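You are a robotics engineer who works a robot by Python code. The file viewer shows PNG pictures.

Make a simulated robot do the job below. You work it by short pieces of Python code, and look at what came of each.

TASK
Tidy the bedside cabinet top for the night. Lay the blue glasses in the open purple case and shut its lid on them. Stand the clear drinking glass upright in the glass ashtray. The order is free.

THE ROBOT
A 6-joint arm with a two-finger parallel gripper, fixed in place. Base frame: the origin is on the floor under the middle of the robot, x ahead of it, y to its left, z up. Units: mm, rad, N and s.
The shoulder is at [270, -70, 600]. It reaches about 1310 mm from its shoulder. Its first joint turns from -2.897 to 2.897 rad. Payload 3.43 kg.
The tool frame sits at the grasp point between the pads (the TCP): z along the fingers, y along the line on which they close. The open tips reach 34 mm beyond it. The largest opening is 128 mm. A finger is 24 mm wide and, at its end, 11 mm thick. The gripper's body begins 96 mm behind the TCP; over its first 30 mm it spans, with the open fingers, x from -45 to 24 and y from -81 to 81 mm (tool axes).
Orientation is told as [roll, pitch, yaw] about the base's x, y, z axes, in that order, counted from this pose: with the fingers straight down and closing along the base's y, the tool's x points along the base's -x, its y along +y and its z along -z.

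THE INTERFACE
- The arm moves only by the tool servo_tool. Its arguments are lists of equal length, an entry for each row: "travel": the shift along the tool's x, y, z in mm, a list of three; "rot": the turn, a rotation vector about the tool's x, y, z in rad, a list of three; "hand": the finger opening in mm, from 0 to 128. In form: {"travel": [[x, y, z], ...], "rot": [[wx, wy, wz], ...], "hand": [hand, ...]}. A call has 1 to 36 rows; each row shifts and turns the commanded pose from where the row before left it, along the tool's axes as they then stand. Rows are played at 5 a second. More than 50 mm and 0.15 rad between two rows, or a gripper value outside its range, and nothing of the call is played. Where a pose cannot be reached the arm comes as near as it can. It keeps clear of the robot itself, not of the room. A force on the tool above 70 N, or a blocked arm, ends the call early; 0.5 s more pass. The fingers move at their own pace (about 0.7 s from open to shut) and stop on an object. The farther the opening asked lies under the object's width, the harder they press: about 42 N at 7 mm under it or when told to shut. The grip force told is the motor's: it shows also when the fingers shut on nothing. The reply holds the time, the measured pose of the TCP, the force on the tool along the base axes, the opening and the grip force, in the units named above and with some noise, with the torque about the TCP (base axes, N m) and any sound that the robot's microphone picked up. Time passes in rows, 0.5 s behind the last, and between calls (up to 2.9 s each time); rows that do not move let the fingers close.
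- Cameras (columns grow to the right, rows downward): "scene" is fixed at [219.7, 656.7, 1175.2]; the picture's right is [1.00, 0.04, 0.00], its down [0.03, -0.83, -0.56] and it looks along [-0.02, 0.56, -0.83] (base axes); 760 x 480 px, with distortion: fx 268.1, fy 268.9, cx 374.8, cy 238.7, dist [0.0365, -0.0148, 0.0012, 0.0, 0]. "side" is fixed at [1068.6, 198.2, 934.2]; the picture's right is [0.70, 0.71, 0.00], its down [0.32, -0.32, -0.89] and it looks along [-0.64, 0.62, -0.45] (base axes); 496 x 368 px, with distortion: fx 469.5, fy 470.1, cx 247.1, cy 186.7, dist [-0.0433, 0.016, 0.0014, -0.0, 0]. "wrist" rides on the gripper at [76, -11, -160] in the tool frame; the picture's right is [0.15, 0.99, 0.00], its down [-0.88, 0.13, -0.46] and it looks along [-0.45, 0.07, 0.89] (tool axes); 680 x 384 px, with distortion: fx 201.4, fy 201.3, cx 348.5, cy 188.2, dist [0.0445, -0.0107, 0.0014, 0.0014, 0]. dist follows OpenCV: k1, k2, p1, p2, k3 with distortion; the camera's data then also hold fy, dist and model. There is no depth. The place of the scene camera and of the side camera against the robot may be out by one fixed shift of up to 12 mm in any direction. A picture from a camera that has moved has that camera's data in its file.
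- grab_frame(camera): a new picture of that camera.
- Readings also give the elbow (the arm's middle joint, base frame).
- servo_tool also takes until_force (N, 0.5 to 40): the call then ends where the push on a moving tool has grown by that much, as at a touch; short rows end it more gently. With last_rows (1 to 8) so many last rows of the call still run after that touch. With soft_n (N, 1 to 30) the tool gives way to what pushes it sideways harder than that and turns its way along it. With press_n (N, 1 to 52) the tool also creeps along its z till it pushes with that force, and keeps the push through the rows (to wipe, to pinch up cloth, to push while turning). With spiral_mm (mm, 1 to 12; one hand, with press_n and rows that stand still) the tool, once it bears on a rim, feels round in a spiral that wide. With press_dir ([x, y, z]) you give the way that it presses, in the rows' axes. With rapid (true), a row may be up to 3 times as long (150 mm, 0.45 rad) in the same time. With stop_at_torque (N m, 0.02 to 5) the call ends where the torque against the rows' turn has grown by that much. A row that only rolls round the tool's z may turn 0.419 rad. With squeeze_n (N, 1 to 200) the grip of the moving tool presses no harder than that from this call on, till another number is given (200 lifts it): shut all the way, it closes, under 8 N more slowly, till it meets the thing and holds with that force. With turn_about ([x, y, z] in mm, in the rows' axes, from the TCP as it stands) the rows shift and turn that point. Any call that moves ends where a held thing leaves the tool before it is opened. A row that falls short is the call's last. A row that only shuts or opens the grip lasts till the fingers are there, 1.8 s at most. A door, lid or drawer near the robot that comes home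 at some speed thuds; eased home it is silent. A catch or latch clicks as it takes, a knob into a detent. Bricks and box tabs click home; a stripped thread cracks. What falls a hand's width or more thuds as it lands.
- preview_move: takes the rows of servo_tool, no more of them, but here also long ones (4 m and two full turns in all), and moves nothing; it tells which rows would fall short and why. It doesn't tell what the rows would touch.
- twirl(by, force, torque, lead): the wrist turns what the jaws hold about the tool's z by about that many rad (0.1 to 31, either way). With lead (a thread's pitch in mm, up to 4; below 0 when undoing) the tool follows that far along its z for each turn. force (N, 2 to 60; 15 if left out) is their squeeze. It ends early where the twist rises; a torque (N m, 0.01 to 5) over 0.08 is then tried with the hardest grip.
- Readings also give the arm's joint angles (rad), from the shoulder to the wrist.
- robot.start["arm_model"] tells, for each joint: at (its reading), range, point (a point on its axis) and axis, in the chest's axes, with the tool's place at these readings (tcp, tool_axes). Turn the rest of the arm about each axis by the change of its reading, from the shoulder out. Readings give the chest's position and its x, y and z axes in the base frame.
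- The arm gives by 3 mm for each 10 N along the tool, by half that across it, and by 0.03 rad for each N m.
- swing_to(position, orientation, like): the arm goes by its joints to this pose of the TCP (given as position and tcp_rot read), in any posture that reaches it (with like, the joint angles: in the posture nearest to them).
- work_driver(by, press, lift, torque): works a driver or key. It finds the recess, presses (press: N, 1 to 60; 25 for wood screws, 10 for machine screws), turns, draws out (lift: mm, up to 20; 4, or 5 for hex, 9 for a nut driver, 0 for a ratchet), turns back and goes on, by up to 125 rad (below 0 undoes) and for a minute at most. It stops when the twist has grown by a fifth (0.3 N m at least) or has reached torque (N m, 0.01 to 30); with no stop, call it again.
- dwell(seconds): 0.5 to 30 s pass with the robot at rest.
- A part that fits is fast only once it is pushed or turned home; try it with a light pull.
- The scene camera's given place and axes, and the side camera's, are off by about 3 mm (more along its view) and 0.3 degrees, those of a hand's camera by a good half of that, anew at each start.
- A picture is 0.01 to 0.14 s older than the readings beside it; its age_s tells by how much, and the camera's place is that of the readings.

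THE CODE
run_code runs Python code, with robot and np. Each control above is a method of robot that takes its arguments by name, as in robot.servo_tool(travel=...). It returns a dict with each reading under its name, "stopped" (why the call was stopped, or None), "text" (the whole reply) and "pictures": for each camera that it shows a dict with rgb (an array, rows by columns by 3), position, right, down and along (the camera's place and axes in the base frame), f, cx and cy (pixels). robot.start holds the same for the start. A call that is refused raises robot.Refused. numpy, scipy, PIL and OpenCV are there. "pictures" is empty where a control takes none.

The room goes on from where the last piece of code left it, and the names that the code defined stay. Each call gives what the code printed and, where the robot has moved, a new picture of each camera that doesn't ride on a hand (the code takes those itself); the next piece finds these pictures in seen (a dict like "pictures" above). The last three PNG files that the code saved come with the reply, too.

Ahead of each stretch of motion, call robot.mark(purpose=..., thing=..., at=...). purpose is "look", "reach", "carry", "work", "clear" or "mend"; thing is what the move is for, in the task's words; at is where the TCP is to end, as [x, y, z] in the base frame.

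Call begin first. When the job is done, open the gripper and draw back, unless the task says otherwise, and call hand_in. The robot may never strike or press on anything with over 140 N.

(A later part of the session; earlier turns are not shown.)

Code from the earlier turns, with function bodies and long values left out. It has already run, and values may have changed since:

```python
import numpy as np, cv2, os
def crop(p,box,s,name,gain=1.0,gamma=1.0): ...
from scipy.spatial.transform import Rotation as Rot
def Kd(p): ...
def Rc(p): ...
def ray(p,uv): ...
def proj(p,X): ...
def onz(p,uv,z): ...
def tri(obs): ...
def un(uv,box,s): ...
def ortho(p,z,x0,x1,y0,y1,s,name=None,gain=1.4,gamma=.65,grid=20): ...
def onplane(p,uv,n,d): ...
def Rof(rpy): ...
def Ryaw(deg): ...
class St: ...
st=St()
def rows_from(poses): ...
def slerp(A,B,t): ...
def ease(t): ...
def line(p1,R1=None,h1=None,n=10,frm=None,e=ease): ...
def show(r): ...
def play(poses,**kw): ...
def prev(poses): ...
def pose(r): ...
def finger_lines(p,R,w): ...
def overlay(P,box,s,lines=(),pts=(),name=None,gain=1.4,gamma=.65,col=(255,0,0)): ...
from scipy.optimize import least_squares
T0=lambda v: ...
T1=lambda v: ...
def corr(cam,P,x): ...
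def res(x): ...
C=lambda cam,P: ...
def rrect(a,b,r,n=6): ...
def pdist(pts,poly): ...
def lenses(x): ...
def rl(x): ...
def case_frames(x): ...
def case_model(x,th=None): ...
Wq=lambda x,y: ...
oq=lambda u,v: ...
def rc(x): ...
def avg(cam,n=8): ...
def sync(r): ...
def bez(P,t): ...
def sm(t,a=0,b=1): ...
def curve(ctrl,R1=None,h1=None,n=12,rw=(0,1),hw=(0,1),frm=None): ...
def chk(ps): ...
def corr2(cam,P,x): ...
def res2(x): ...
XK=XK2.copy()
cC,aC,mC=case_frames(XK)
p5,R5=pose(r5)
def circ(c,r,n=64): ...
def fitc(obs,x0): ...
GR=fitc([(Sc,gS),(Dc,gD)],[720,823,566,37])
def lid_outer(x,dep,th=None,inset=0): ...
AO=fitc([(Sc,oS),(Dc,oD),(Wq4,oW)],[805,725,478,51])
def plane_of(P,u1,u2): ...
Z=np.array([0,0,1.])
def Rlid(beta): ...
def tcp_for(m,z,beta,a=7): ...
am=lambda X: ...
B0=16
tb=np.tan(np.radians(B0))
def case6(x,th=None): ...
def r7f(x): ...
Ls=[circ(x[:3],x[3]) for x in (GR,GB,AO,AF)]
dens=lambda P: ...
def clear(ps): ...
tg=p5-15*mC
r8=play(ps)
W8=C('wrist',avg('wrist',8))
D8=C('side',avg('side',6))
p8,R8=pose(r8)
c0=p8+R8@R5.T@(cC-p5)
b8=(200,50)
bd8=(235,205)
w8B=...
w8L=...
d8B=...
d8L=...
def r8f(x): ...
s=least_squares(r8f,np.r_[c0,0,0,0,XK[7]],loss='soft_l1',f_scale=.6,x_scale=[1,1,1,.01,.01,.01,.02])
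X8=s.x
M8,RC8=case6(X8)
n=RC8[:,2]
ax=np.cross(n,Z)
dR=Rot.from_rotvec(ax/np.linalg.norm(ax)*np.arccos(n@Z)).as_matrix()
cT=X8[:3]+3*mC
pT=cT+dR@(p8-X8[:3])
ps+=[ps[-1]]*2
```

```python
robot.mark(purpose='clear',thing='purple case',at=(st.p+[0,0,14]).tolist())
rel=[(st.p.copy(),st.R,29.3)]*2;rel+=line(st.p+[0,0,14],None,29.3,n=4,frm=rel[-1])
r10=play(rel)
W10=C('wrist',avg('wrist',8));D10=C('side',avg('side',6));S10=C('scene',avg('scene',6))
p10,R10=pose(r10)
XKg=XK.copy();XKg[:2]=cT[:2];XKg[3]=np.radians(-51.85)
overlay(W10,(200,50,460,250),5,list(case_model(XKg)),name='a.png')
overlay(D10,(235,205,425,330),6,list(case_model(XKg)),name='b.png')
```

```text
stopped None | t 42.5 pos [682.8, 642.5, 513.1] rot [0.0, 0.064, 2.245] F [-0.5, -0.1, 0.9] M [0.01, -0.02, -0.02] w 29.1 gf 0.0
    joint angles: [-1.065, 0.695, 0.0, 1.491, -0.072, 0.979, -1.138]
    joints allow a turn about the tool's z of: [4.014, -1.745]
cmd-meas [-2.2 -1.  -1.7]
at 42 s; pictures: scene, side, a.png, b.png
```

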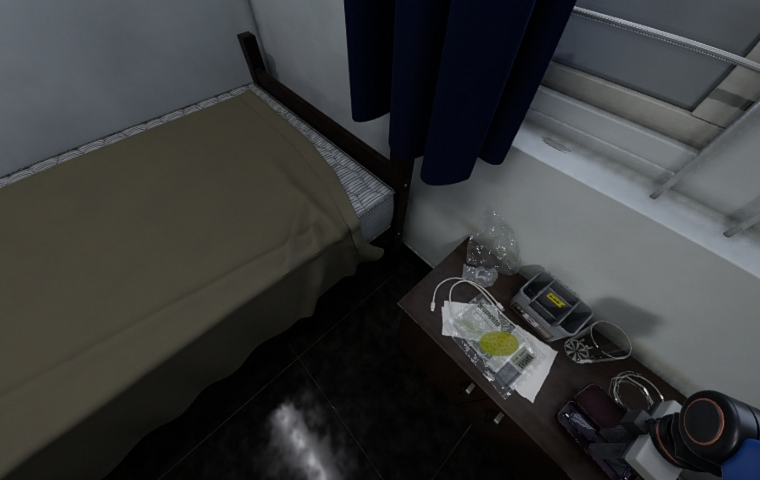

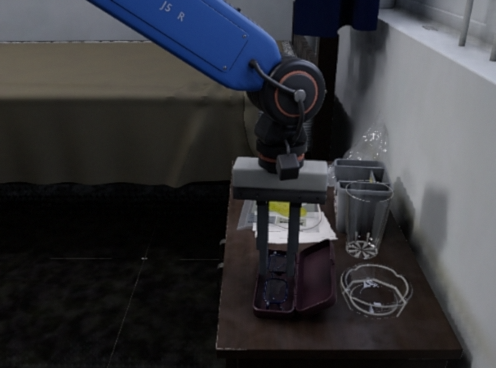

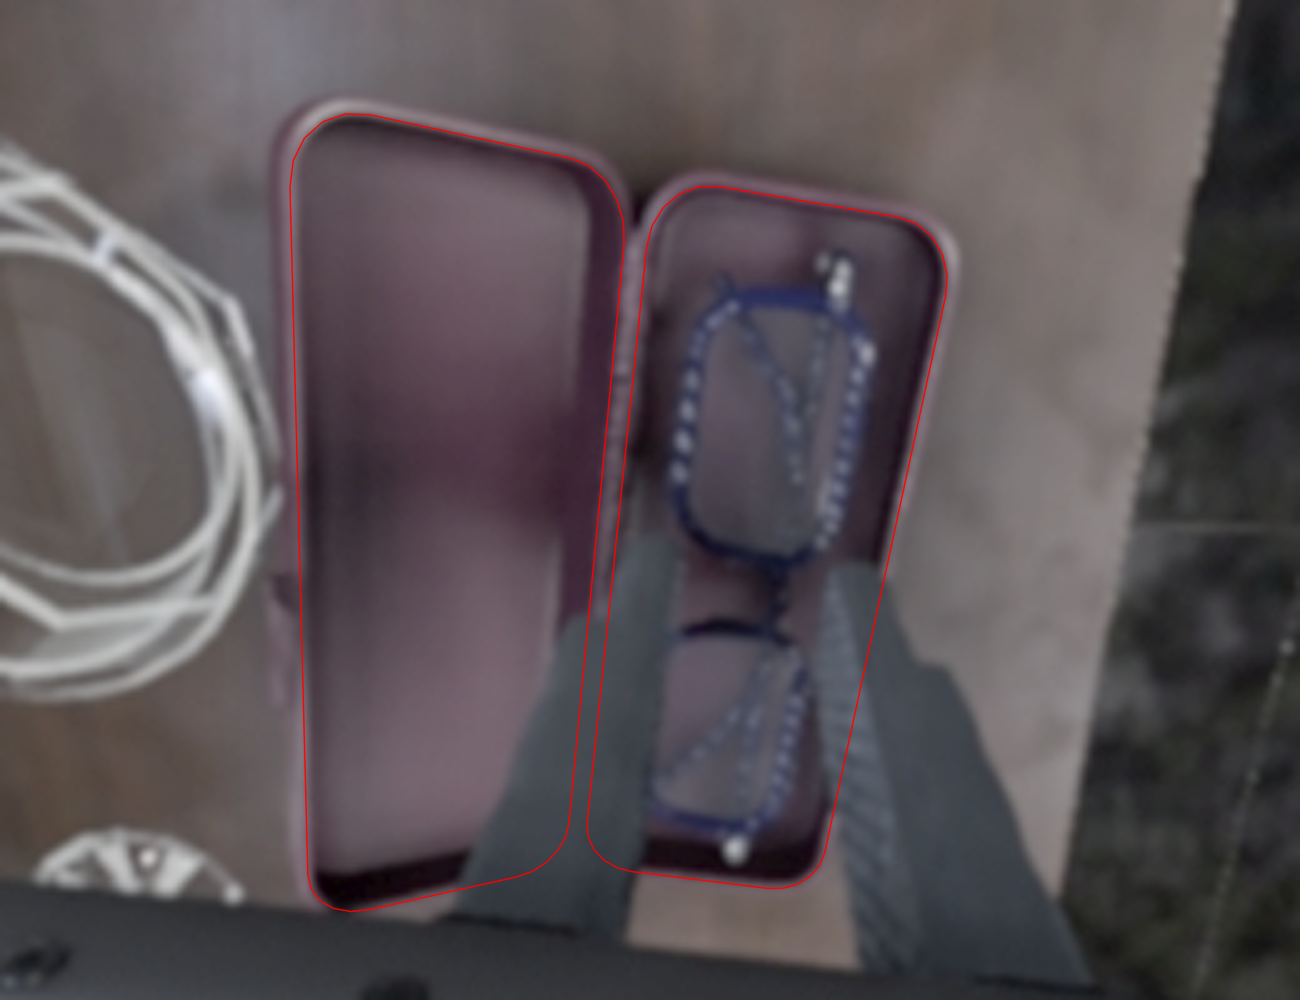

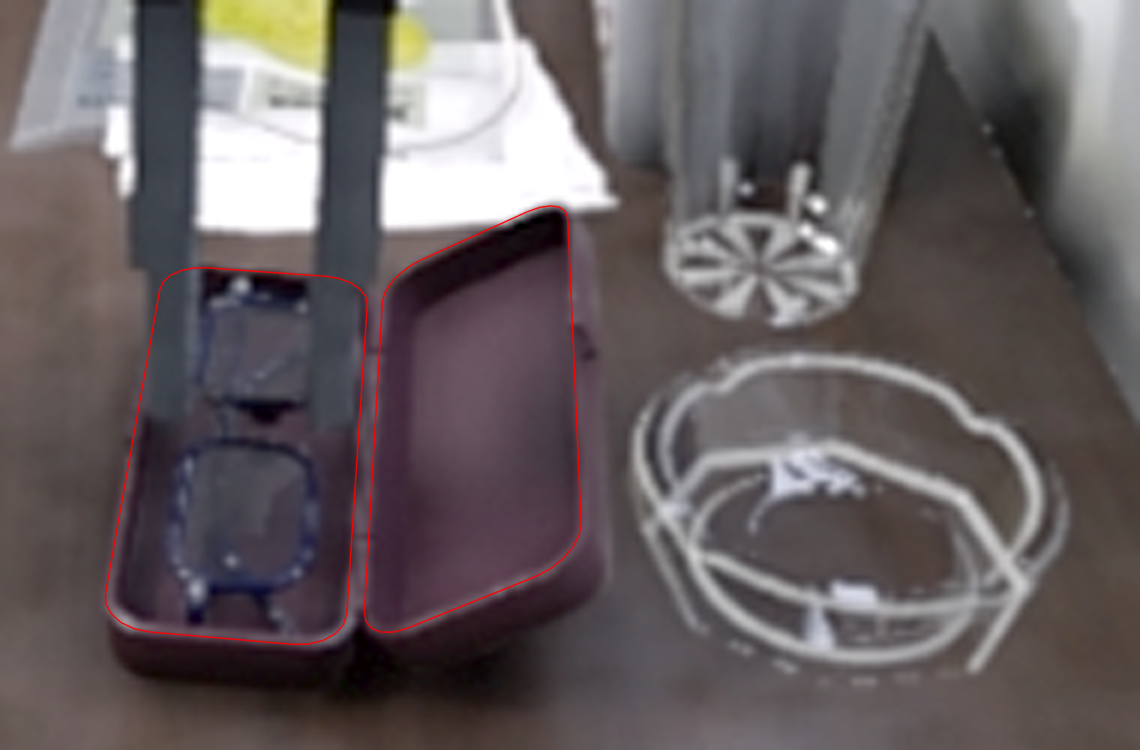

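```python
XK0=XK.copy();XK=XKg.copy();cC,aC,mC=case_frames(XK);hinge=cC+mC*(XK[5]+XK[8]);M=list(case_model(XK))
print('ash',am(AO[:3]),'glass',am(GR[:3]),'shift',np.linalg.norm(XK[:2]-XK0[:2]))
aF=7.5
def tcp_for(m,z,beta,a=None):
    R=Rlid(beta);return hinge+aC*(aF if a is None else a)+mC*m+Z*z-R@np.array([11.5,0,34]),R
pA,RA=tcp_for(64.5+16*tb,36,B0)
sync(r10)
robot.mark(purpose='reach',thing='lid of the purple case',at=tcp_for(64.5-13*tb,7,B0)[0].tolist())
ps=curve([st.p+[0,0,55],st.p+[0,0,65]+mC*25,pA-RA[:,2]*40,pA],RA,97,n=17,rw=(.08,.97),hw=(.15,.85));chk(ps)
print([am(p+R@np.array([11.5,0,34]))[1:] for p,R,h in ps])
r11=play(ps)
W11=C('wrist',avg('wrist',8));D11=C('side',avg('side',6));S11=C('scene',avg('scene',6))
p11,R11=pose(r11);FL=finger_lines(p11,R11,r11['gripper_width']);print(am(p11),am(p11+R11@[11.5,0,34]))
overlay(W11,(200,10,500,240),4,M+[circ(AO[:3],AO[3]),lid_outer(XK,17)],name='a.png')
overlay(D11,(245,190,425,330),7,FL+M,name='b.png')
```

```text
ash (9.3, 118.9, 477.4) glass (-118.6, 112.3, 566.9) shift 15.832141145240492
17 max step 14.4 0.131
[(-27.6, 487.2), (-27.4, 495.5), (-26.8, 504.3), (-24.9, 512.7), (-21.2, 520.2), (-15.3, 526.4), (-7.2, 531.1), (3.0, 533.9), (14.7, 535.0), (27.3, 534.3), (39.6, 531.9), (50.7, 528.2), (59.6, 523.4), (65.8, 517.8), (69.1, 511.9), (69.9, 506.2), (69.1, 501.2)]
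stopped None | t 46.7 pos [779.9, 707.0, 530.6] rot [0.002, 0.28, 0.664] F [-0.5, 0.0, 0.5] M [0.0, 0.02, -0.01] w 97.0 gf 0.0
    joint angles: [-0.969, 1.018, 0.0, 0.822, 0.084, 1.566, 0.291]
    joints allow a turn about the tool's z of: [2.618, -3.142]
cmd-meas [0.6 1.2 0.1]
(8.1, 88.3, 530.6) (8.0, 67.9, 501.1)
at 47 s; pictures: scene, side, a.png, b.png
```

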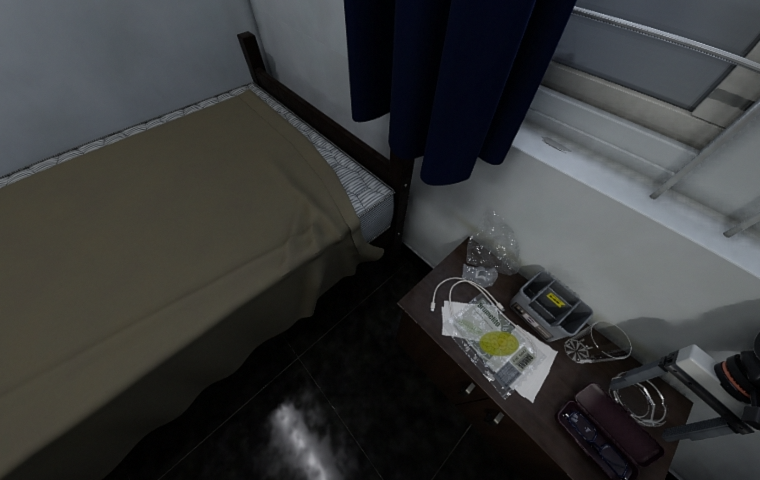

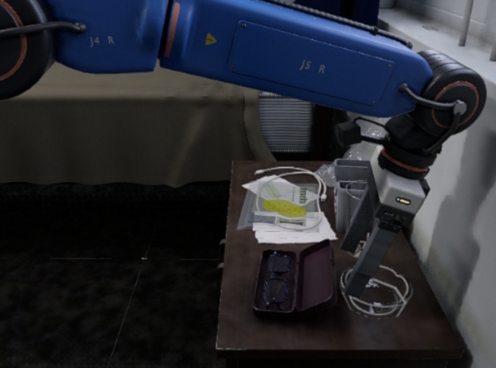

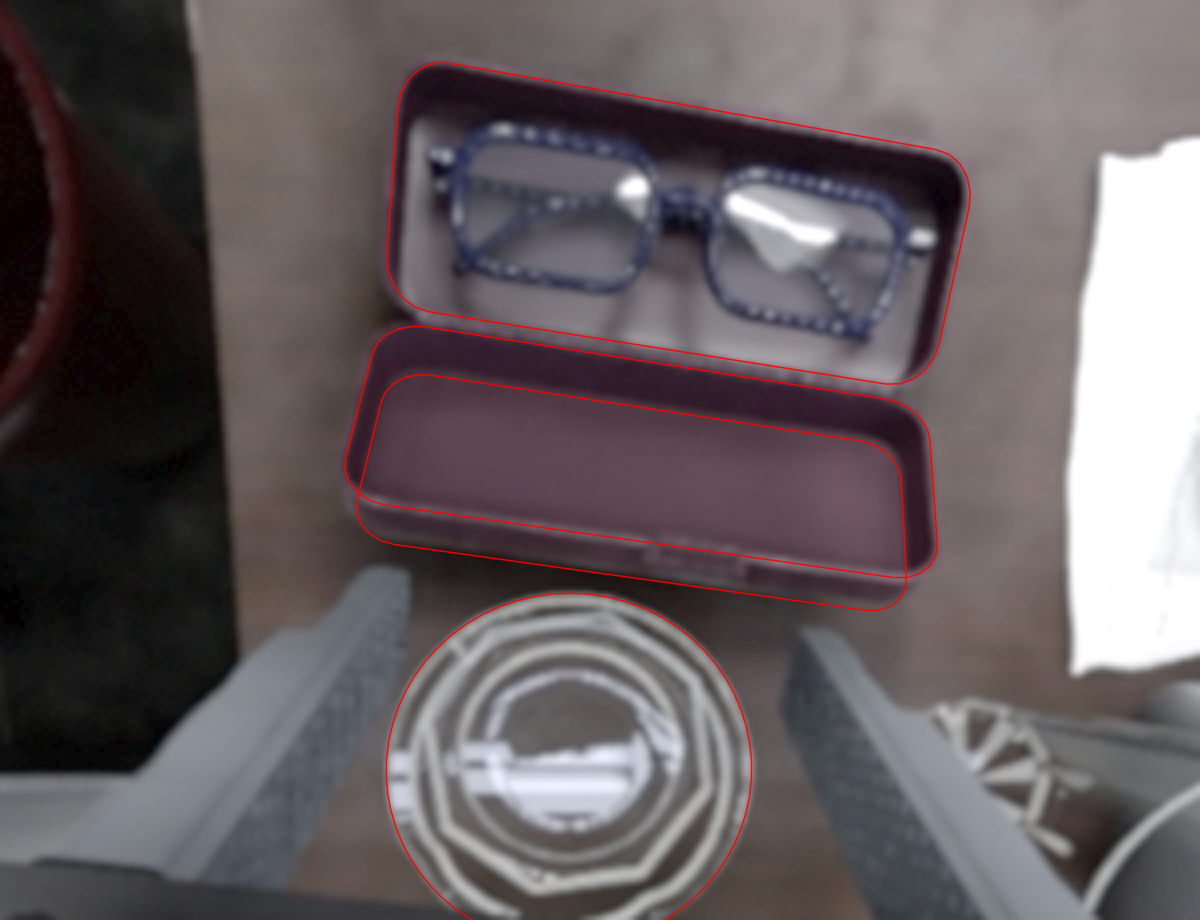

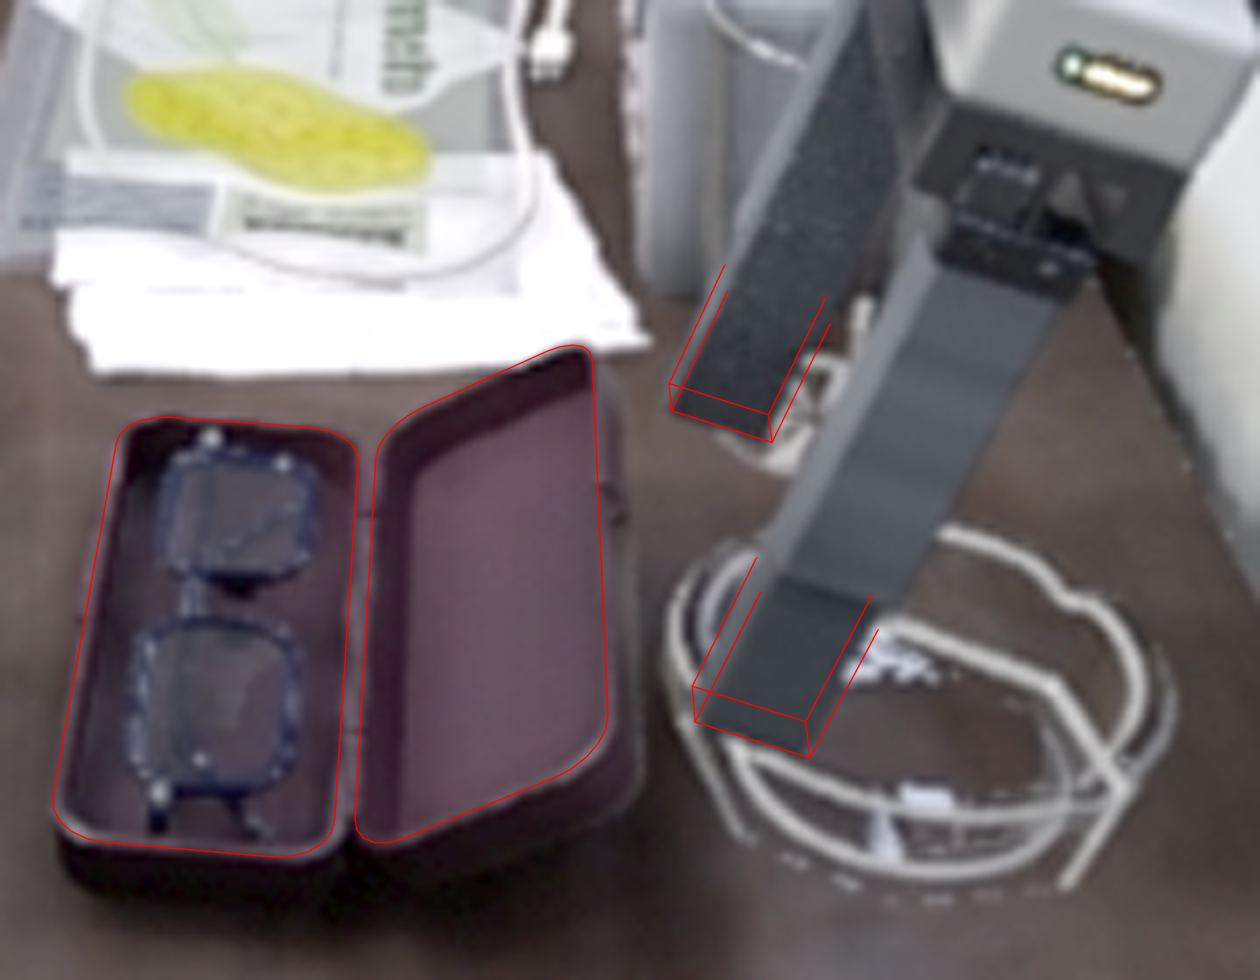

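```python
aF=9
def lidpose(th,beta,ov,off=0,dep=17):
    t=np.radians(th);b=np.radians(beta);er=np.array([-np.cos(t),np.sin(t)]);ed=np.array([np.sin(t),np.cos(t)])
    if th>90+beta:
        T=57*er+(dep-5)*ed+(5+off)*np.array([np.cos(b),-np.sin(b)])+ov*np.array([-np.sin(b),-np.cos(b)])
    else: T=(57-ov)*er+(dep+off)*ed
    return tcp_for(T[0],T[1],beta)
sync(r11)
q,Q=lidpose(147,B0,13,off=4)
ps=line(q,Q,97,n=5)
q,Q=lidpose(147,B0,13,off=1);ps.append((q,Q,97))
r12=play(ps)
robot.mark(purpose='work',thing='lid of the purple case',at=lidpose(0,0,6)[0].tolist())
ps=[]
for i in range(1,11):
    f=i/10;q,Q=lidpose(147-45*f,B0-4*f,13-3*f);ps.append((q,Q,97))
chk(ps);print([am(p+R@np.array([11.5,0,34]))[1:] for p,R,h in ps])
r13=play(ps)
W13=C('wrist',avg('wrist',8));D13=C('side',avg('side',6));S13=C('scene',avg('scene',6))
p13,R13=pose(r13);FL=finger_lines(p13,R13,r13['gripper_width']);print(am(p13+R13@[11.5,0,34]))
Mx=list(case_model(XK,np.radians(102)))
overlay(W13,(200,10,500,240),4,Mx+[circ(AO[:3],AO[3])],name='a.png')
overlay(D13,(245,190,425,330),7,FL+Mx,name='b.png')
```

```text
stopped None | t 48.2 pos [770.5, 699.3, 501.2] rot [0.002, 0.28, 0.664] F [0.1, -0.6, 0.1] M [0.0, -0.01, 0.04] w 97.0 gf 0.0
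    joint angles: [-0.97, 1.004, 0.0, 0.911, 0.084, 1.491, 0.288]
    joints allow a turn about the tool's z of: [2.618, -3.142]
cmd-meas [ 1.  -0.1  0.3]
10 max step 5.7 0.007
[(53.9, 476.8), (52.0, 481.1), (49.7, 485.3), (47.1, 489.2), (44.2, 493.0), (41.1, 496.5), (37.7, 499.7), (34.2, 502.6), (30.4, 505.3), (26.4, 507.6)]
stopped None | t 50.6 pos [746.1, 680.0, 539.1] rot [0.001, 0.211, 0.665] F [-0.4, 0.0, 0.1] M [0.0, -0.04, -0.01] w 97.0 gf 0.0
    joint angles: [-0.986, 0.878, 0.0, 1.084, 0.068, 1.381, 0.3]
    joints allow a turn about the tool's z of: [2.618, -3.316]
cmd-meas [ 0.1 -0.7 -0.6]
(8.4, 26.7, 508.3)
at 51 s; pictures: scene, side, a.png, b.png
```

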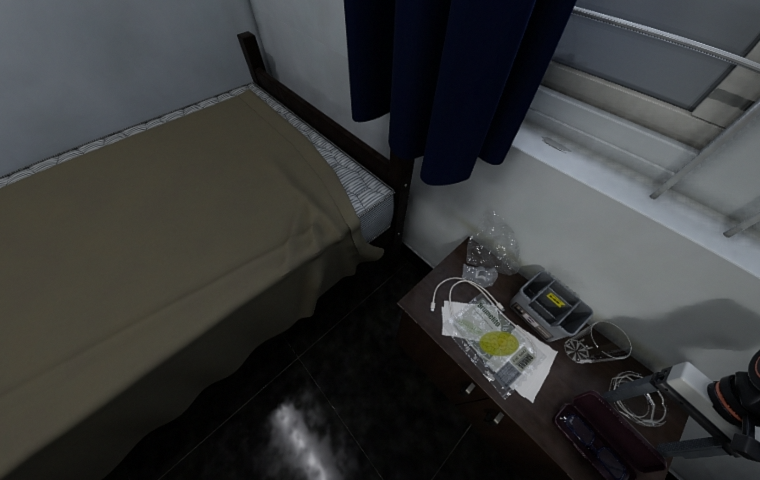

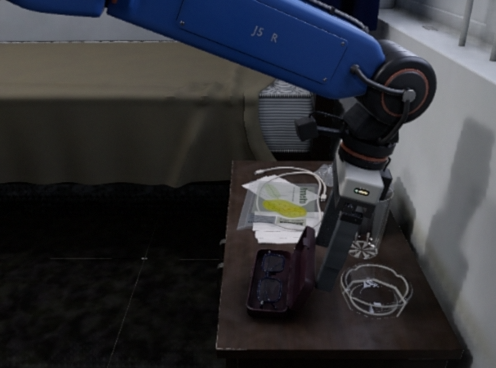

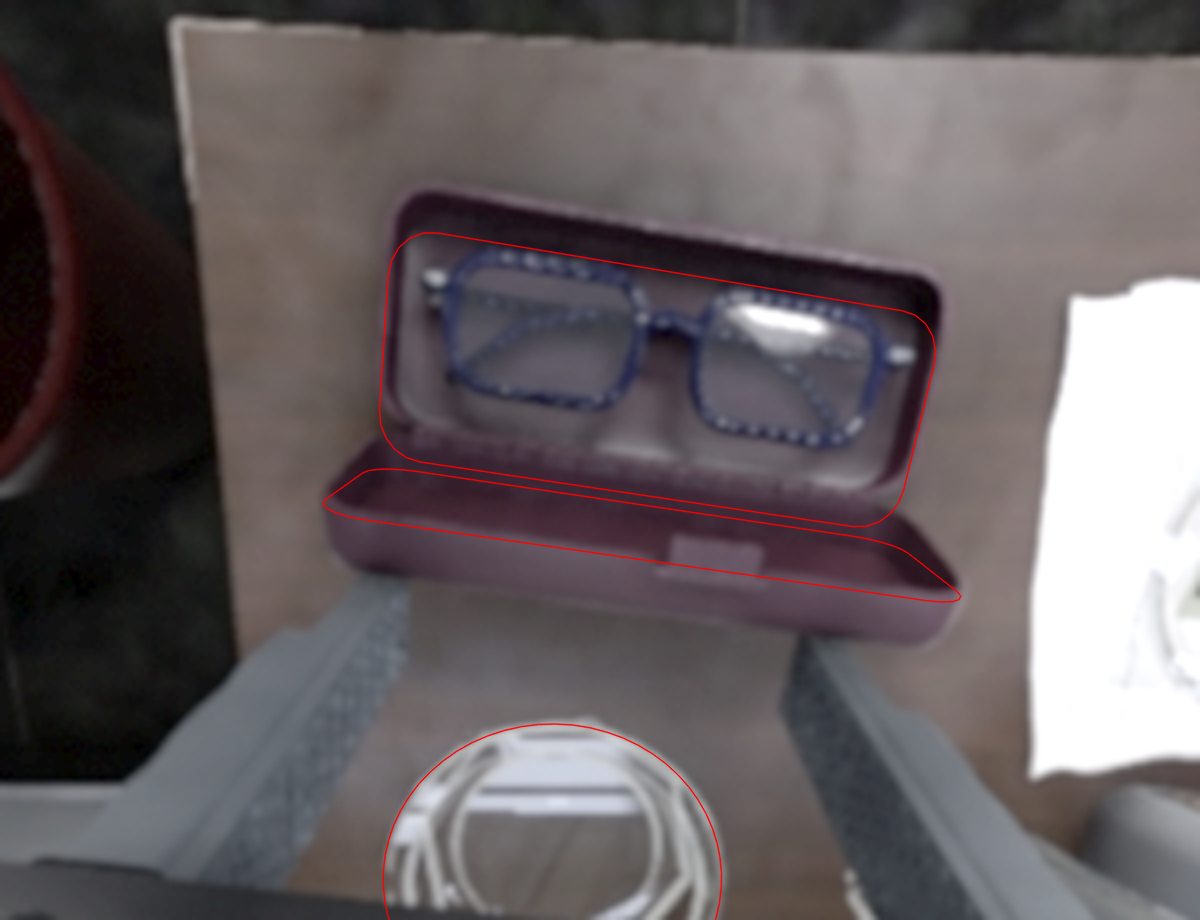

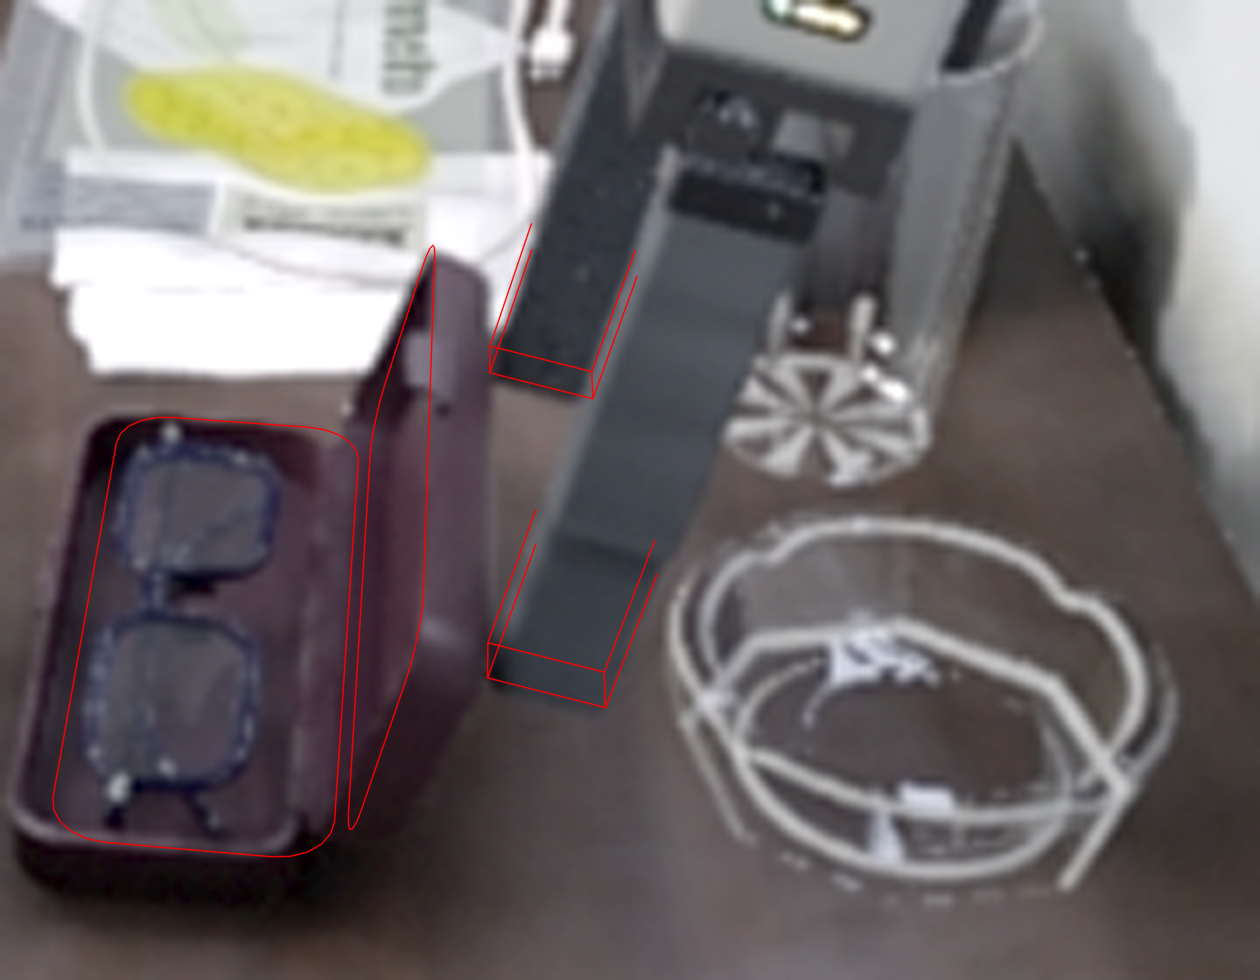

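```python
Rinit=np.c_[aC,mC,Z];bq=(200,10);bdq=(245,190)
wBq=[un(q,bq,4) for q in [(440,190),(520,200),(620,216),(800,249),(900,267),(935,285),(940,320),(400,215),(390,300),(387,390),(925,400),(905,475)]]
wLq=[un(q,bq,4) for q in [(326,503),(345,513),(450,529),(600,553),(850,590),(940,601),(958,590),(930,545),(350,465)]]
dBq=[un(q,bdq,7) for q in [(14,800),(40,830),(130,840),(240,845),(285,828),(45,600),(80,450),(110,418),(200,420),(280,428)]]
dLq=[un(q,bdq,7) for q in [(432,252),(400,310),(365,385),(425,500),(422,620),(380,710),(330,790)]]
def fitcase(obs,x0):
    def f(x):
        (B_,L_),R=case6(x);return np.concatenate([pdist(pp,proj(P,(B_,L_)[k])) for P,k,pp in obs])
    s=least_squares(f,x0,loss='soft_l1',f_scale=.6,x_scale=[1,1,1,.01,.01,.01,.02]);x=s.x;Mq,Rq=case6(x)
    print('centre',x[:3],am(x[:3]),'tilt a,m',np.degrees(Rq[:,2]@aC).round(1),np.degrees(Rq[:,2]@mC).round(1),'yaw',np.degrees(np.arctan2(Rq[1,0],Rq[0,0])).round(1),'lid',np.degrees(x[6]).round(1),'err',np.abs(s.fun).mean().round(2));return x
X13=fitcase([(W13,0,wBq),(W13,1,wLq),(D13,0,dBq),(D13,1,dLq)],np.r_[cC-10*mC,0,0,0,np.radians(112)])
Mq,Rq=case6(X13)
def lid_sections(x,dep,rad,As=(-45,0,63)):
    (B_,L_),R=case6(x);a,m,z=R.T;h=x[:3]+m*(XK[5]+XK[8]);th=x[6];er=-m*np.cos(th)+z*np.sin(th);ed=m*np.sin(th)+z*np.cos(th)
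    t=np.linspace(0,np.pi/2,8);pr=[(62,0)]+[(62-rad+rad*np.cos(u),dep-rad+rad*np.sin(u)) for u in t]+[(1,dep),(1,0)]
    return [np.array([h+a*A+er*r+ed*d for r,d in pr]) for A in As]
LS=lid_sections(X13,17,5)
overlay(W13,(260,40,460,190),6,list(Mq)+LS,name='a.png')
overlay(D13,(245,215,345,320),10,FL+list(Mq)+LS,name='b.png',gain=2.2)
overlay(S13,(550,370,710,480),7,FL+list(Mq)+LS,name='c.png',gain=2.5)
```

```text
centre [672.6 633.8 465.1] (-0.6, -41.3, 465.1) tilt a,m -0.5 -0.1 yaw -52.0 lid 112.2 err 0.45
at 51 s; pictures: a.png, b.png, c.png
```

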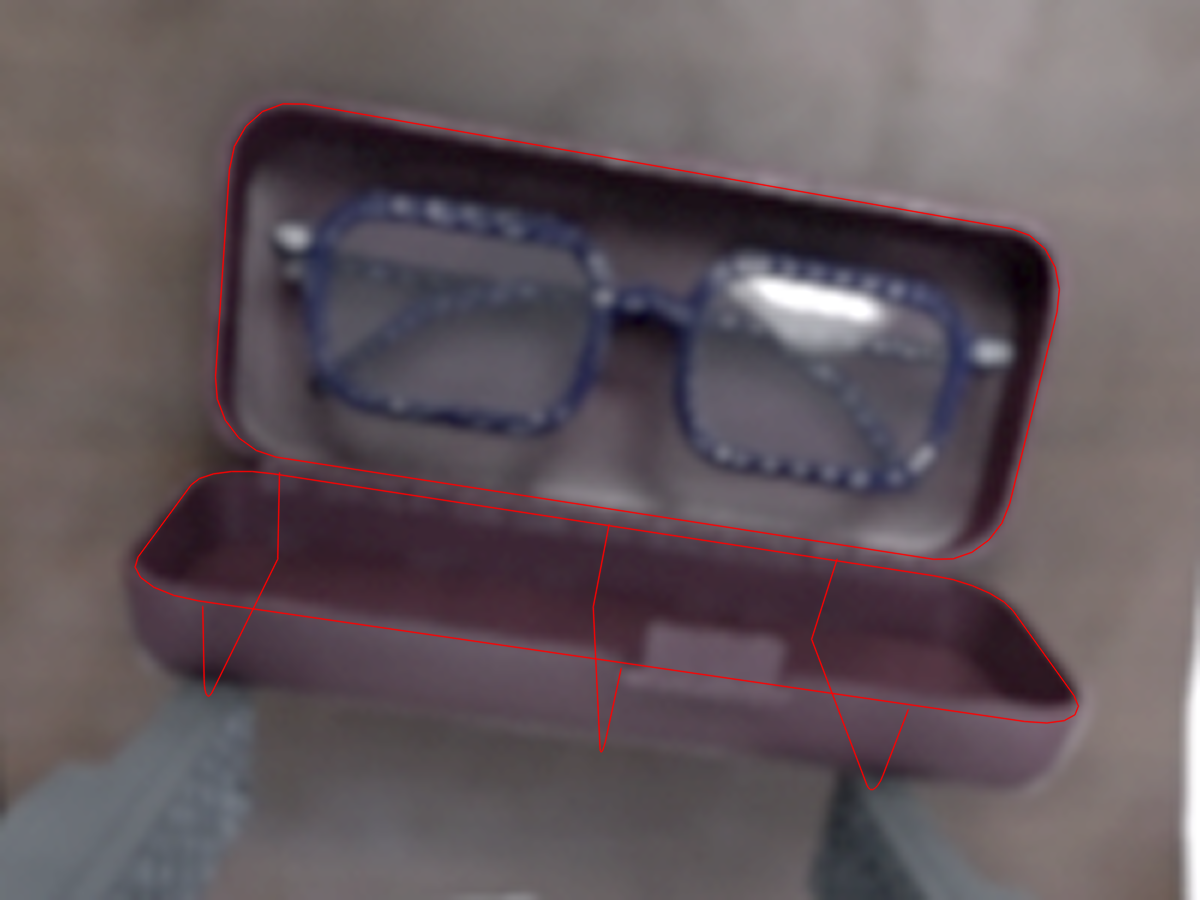

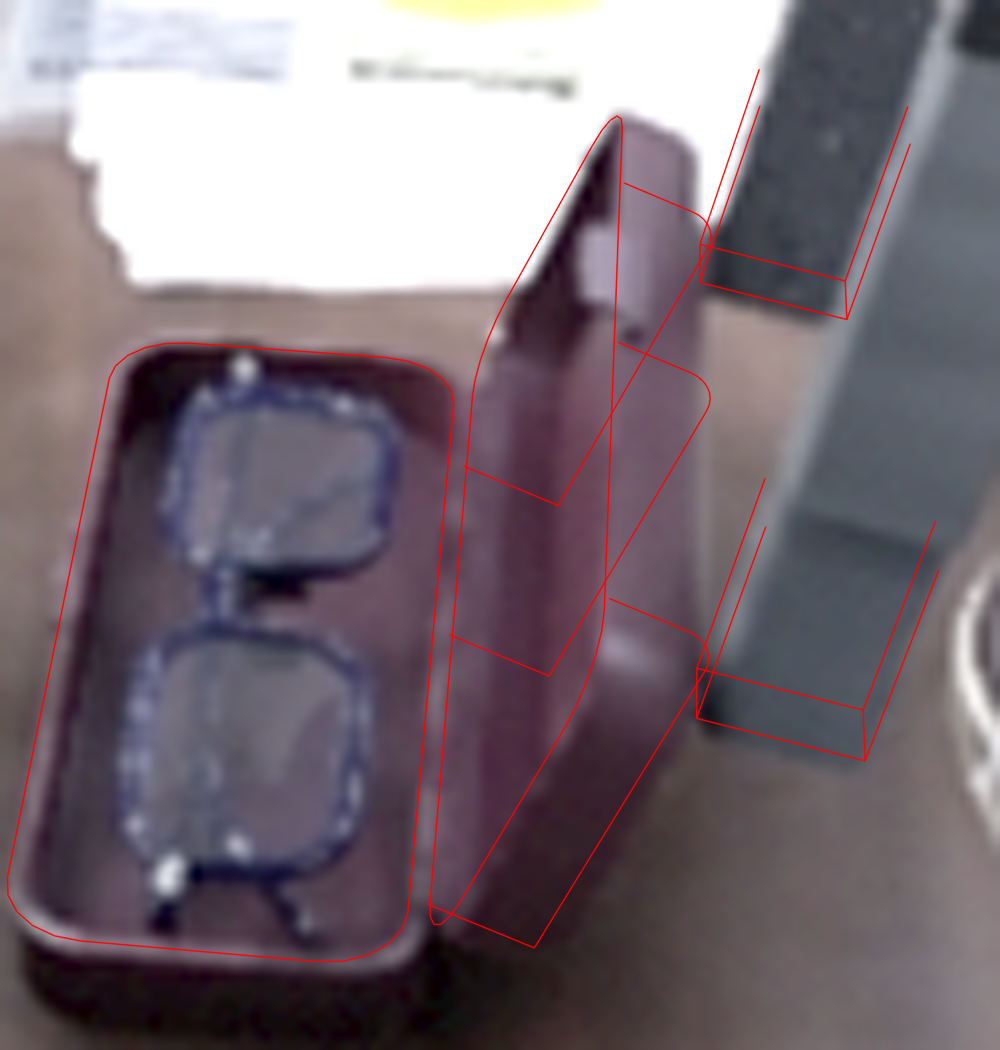

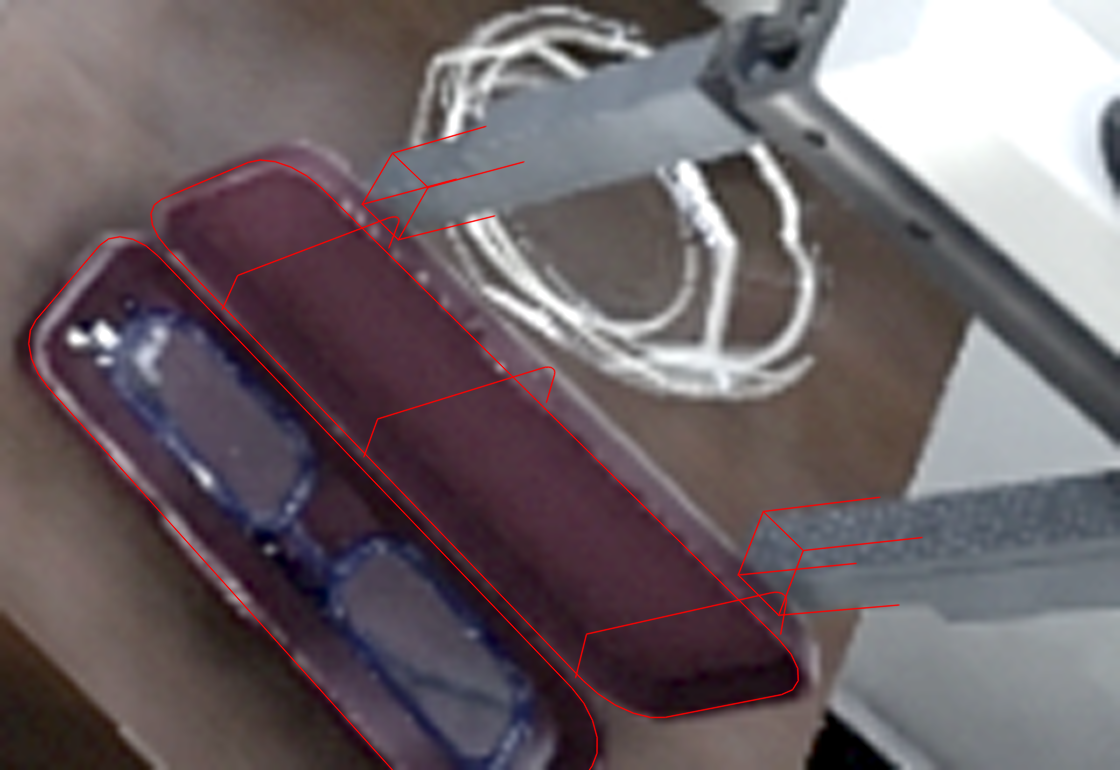

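```python
def setcase(x):
    global XK,cC,aC,mC,hinge,M,Rinit
    _,Rq=case6(x);XK=XK.copy();XK[:2]=x[:2];XK[3]=np.arctan2(Rq[1,0],Rq[0,0]);XK[7]=x[6]
    cC,aC,mC=case_frames(XK);hinge=cC+mC*(XK[5]+XK[8]);M=list(case_model(XK));Rinit=np.c_[aC,mC,Z]
setcase(X13);sync(r13)
T=np.array(am(p13+R13@[11.5,0,34]));aF=T[0];T=np.array([T[1],T[2]-hinge[2]]);th0=np.degrees(X13[6])
def lidvec(th):
    t=np.radians(th);return np.array([-np.cos(t),np.sin(t)]),np.array([np.sin(t),np.cos(t)])
er,ed=lidvec(th0);rT,dT=T@er,T@ed;print(aF,rT,dT)
def arc(tha,thb,ba,bb,ra,rb,da,db,n,ha=97,hb=97,aa=None,ab=None):
    o=[]
    for i in range(1,n+1):
        f=i/n;er,ed=lidvec(tha+(thb-tha)*f);T=er*(ra+(rb-ra)*f)+ed*(da+(db-da)*f)
        q,Q=tcp_for(T[0],T[1],ba+(bb-ba)*f,None if aa is None else aa+(ab-aa)*f);o.append((q,Q,ha+(hb-ha)*f))
    return o
ps=arc(th0,84,12,8,rT,rT-.5,dT,dT-.5,7);chk(ps);print([am(p+R@np.array([11.5,0,34]))[1:] for p,R,h in ps])
r14=play(ps)
W14=C('wrist',avg('wrist',8));D14=C('side',avg('side',6));S14=C('scene',avg('scene',6))
p14,R14=pose(r14);FL=finger_lines(p14,R14,r14['gripper_width']);print(am(p14+R14@[11.5,0,34]))
xg=np.r_[cC,0,0,0,np.radians(84)];Mx=list(case6(xg)[0])+lid_sections(xg,17,5)
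overlay(W14,(260,60,460,210),6,Mx,name='a.png')
overlay(D14,(235,215,335,320),10,FL+Mx,name='b.png',gain=2.2)
```

```text
8.8 53.788164205204765 17.70780049906751
7 max step 4.4 0.012
[(33.5, 510.7), (30.1, 512.9), (26.6, 514.8), (23.0, 516.5), (19.3, 518.0), (15.4, 519.1), (11.5, 520.0)]
stopped None | t 52.3 pos [725.0, 662.6, 551.6] rot [0.001, 0.139, 0.665] F [-0.3, 0.1, -0.9] M [0.0, 0.03, 0.0] w 97.0 gf 0.0
    joint angles: [-1.002, 0.778, 0.0, 1.243, 0.051, 1.25, 0.319]
    joints allow a turn about the tool's z of: [2.618, -3.316]
cmd-meas [-0.5  0.6  0.4]
(9.6, 11.6, 519.5)
at 52 s; pictures: scene, side, a.png, b.png
```

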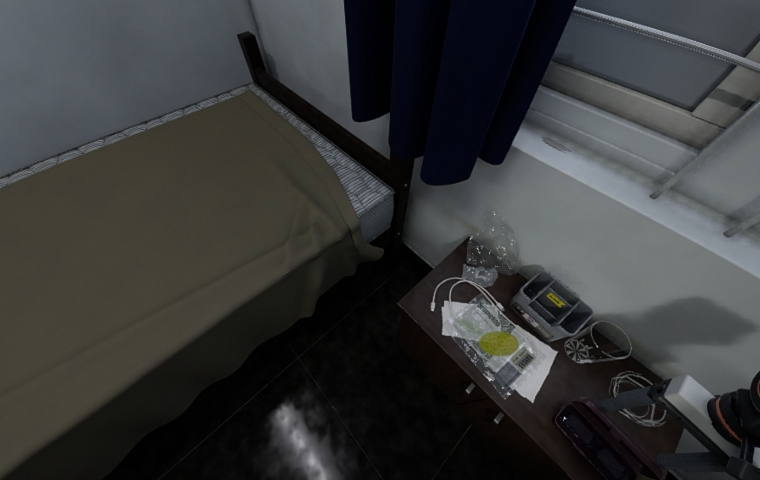

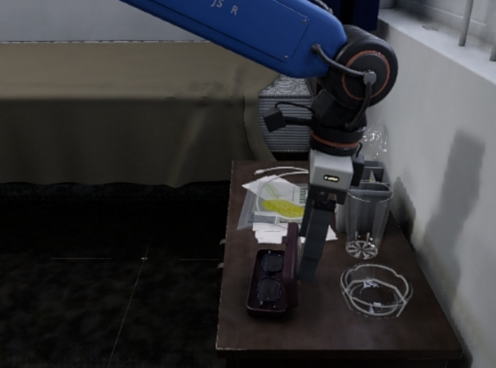

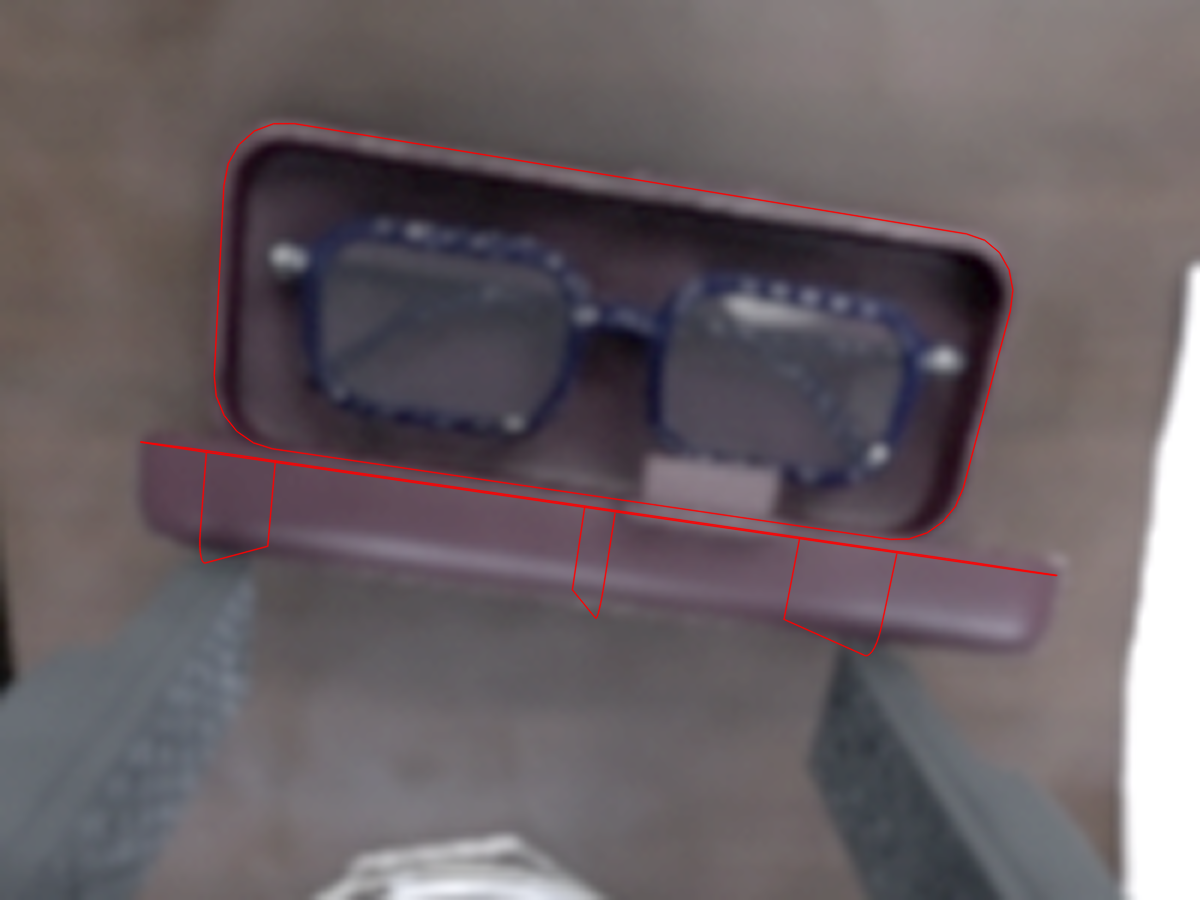

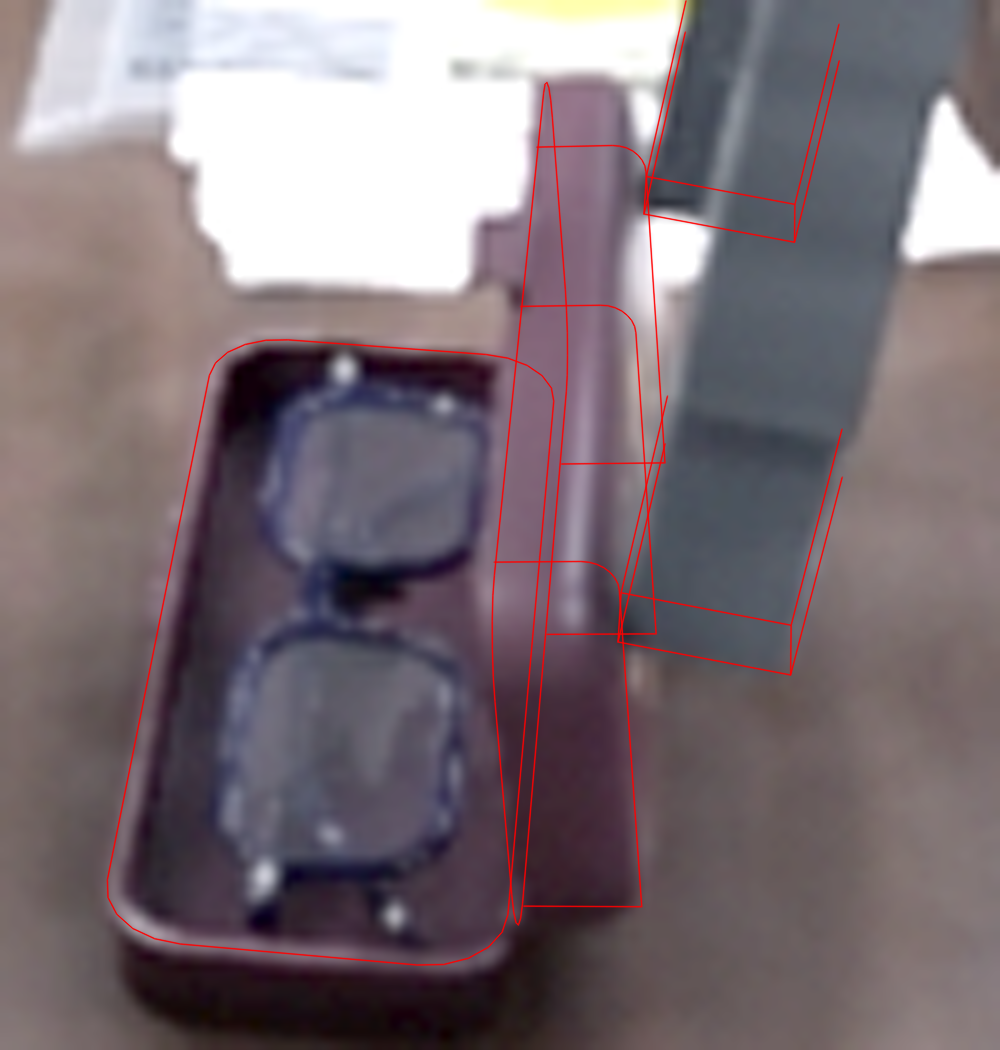

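```python
ps=arc(84,10,8,0,rT-.5,51,dT-.5,17.2,15);chk(ps);print([am(p+R@np.array([11.5,0,34]))[1:] for p,R,h in ps])
r15=play(ps)
W15=C('wrist',avg('wrist',8));D15=C('side',avg('side',6));S15=C('scene',avg('scene',6))
p15,R15=pose(r15);FL=finger_lines(p15,R15,r15['gripper_width']);print(am(p15+R15@[11.5,0,34]))
xg=np.r_[cC,0,0,0,np.radians(10)];Mx=list(case6(xg)[0])+lid_sections(xg,17,5)
overlay(W15,(250,80,470,230),6,[],name='a.png')
overlay(D15,(225,215,325,325),10,FL+Mx,name='b.png',gain=2.2)
overlay(S15,(530,370,690,480),7,[],name='c.png',gain=2.5)
```

```text
15 max step 5.1 0.009
[(6.8, 520.6), (2.1, 520.8), (-2.7, 520.7), (-7.4, 520.1), (-12.0, 519.1), (-16.5, 517.8), (-20.9, 516.0), (-25.1, 514.0), (-29.0, 511.5), (-32.8, 508.8), (-36.3, 505.7), (-39.5, 502.4), (-42.4, 498.8), (-45.0, 495.0), (-47.2, 491.0)]
stopped None | t 55.7 pos [674.0, 623.0, 523.9] rot [0.0, 0.0, 0.666] F [0.5, 0.3, 0.2] M [-0.01, 0.0, -0.02] w 97.0 gf 0.1
    joint angles: [-1.044, 0.646, 0.0, 1.557, 0.0, 0.935, 0.379]
    joints allow a turn about the tool's z of: [2.618, -3.316]
cmd-meas [0.5 1.1 1.1]
(9.4, -48.4, 489.9)
at 56 s; pictures: scene, side, a.png, b.png, c.png
```

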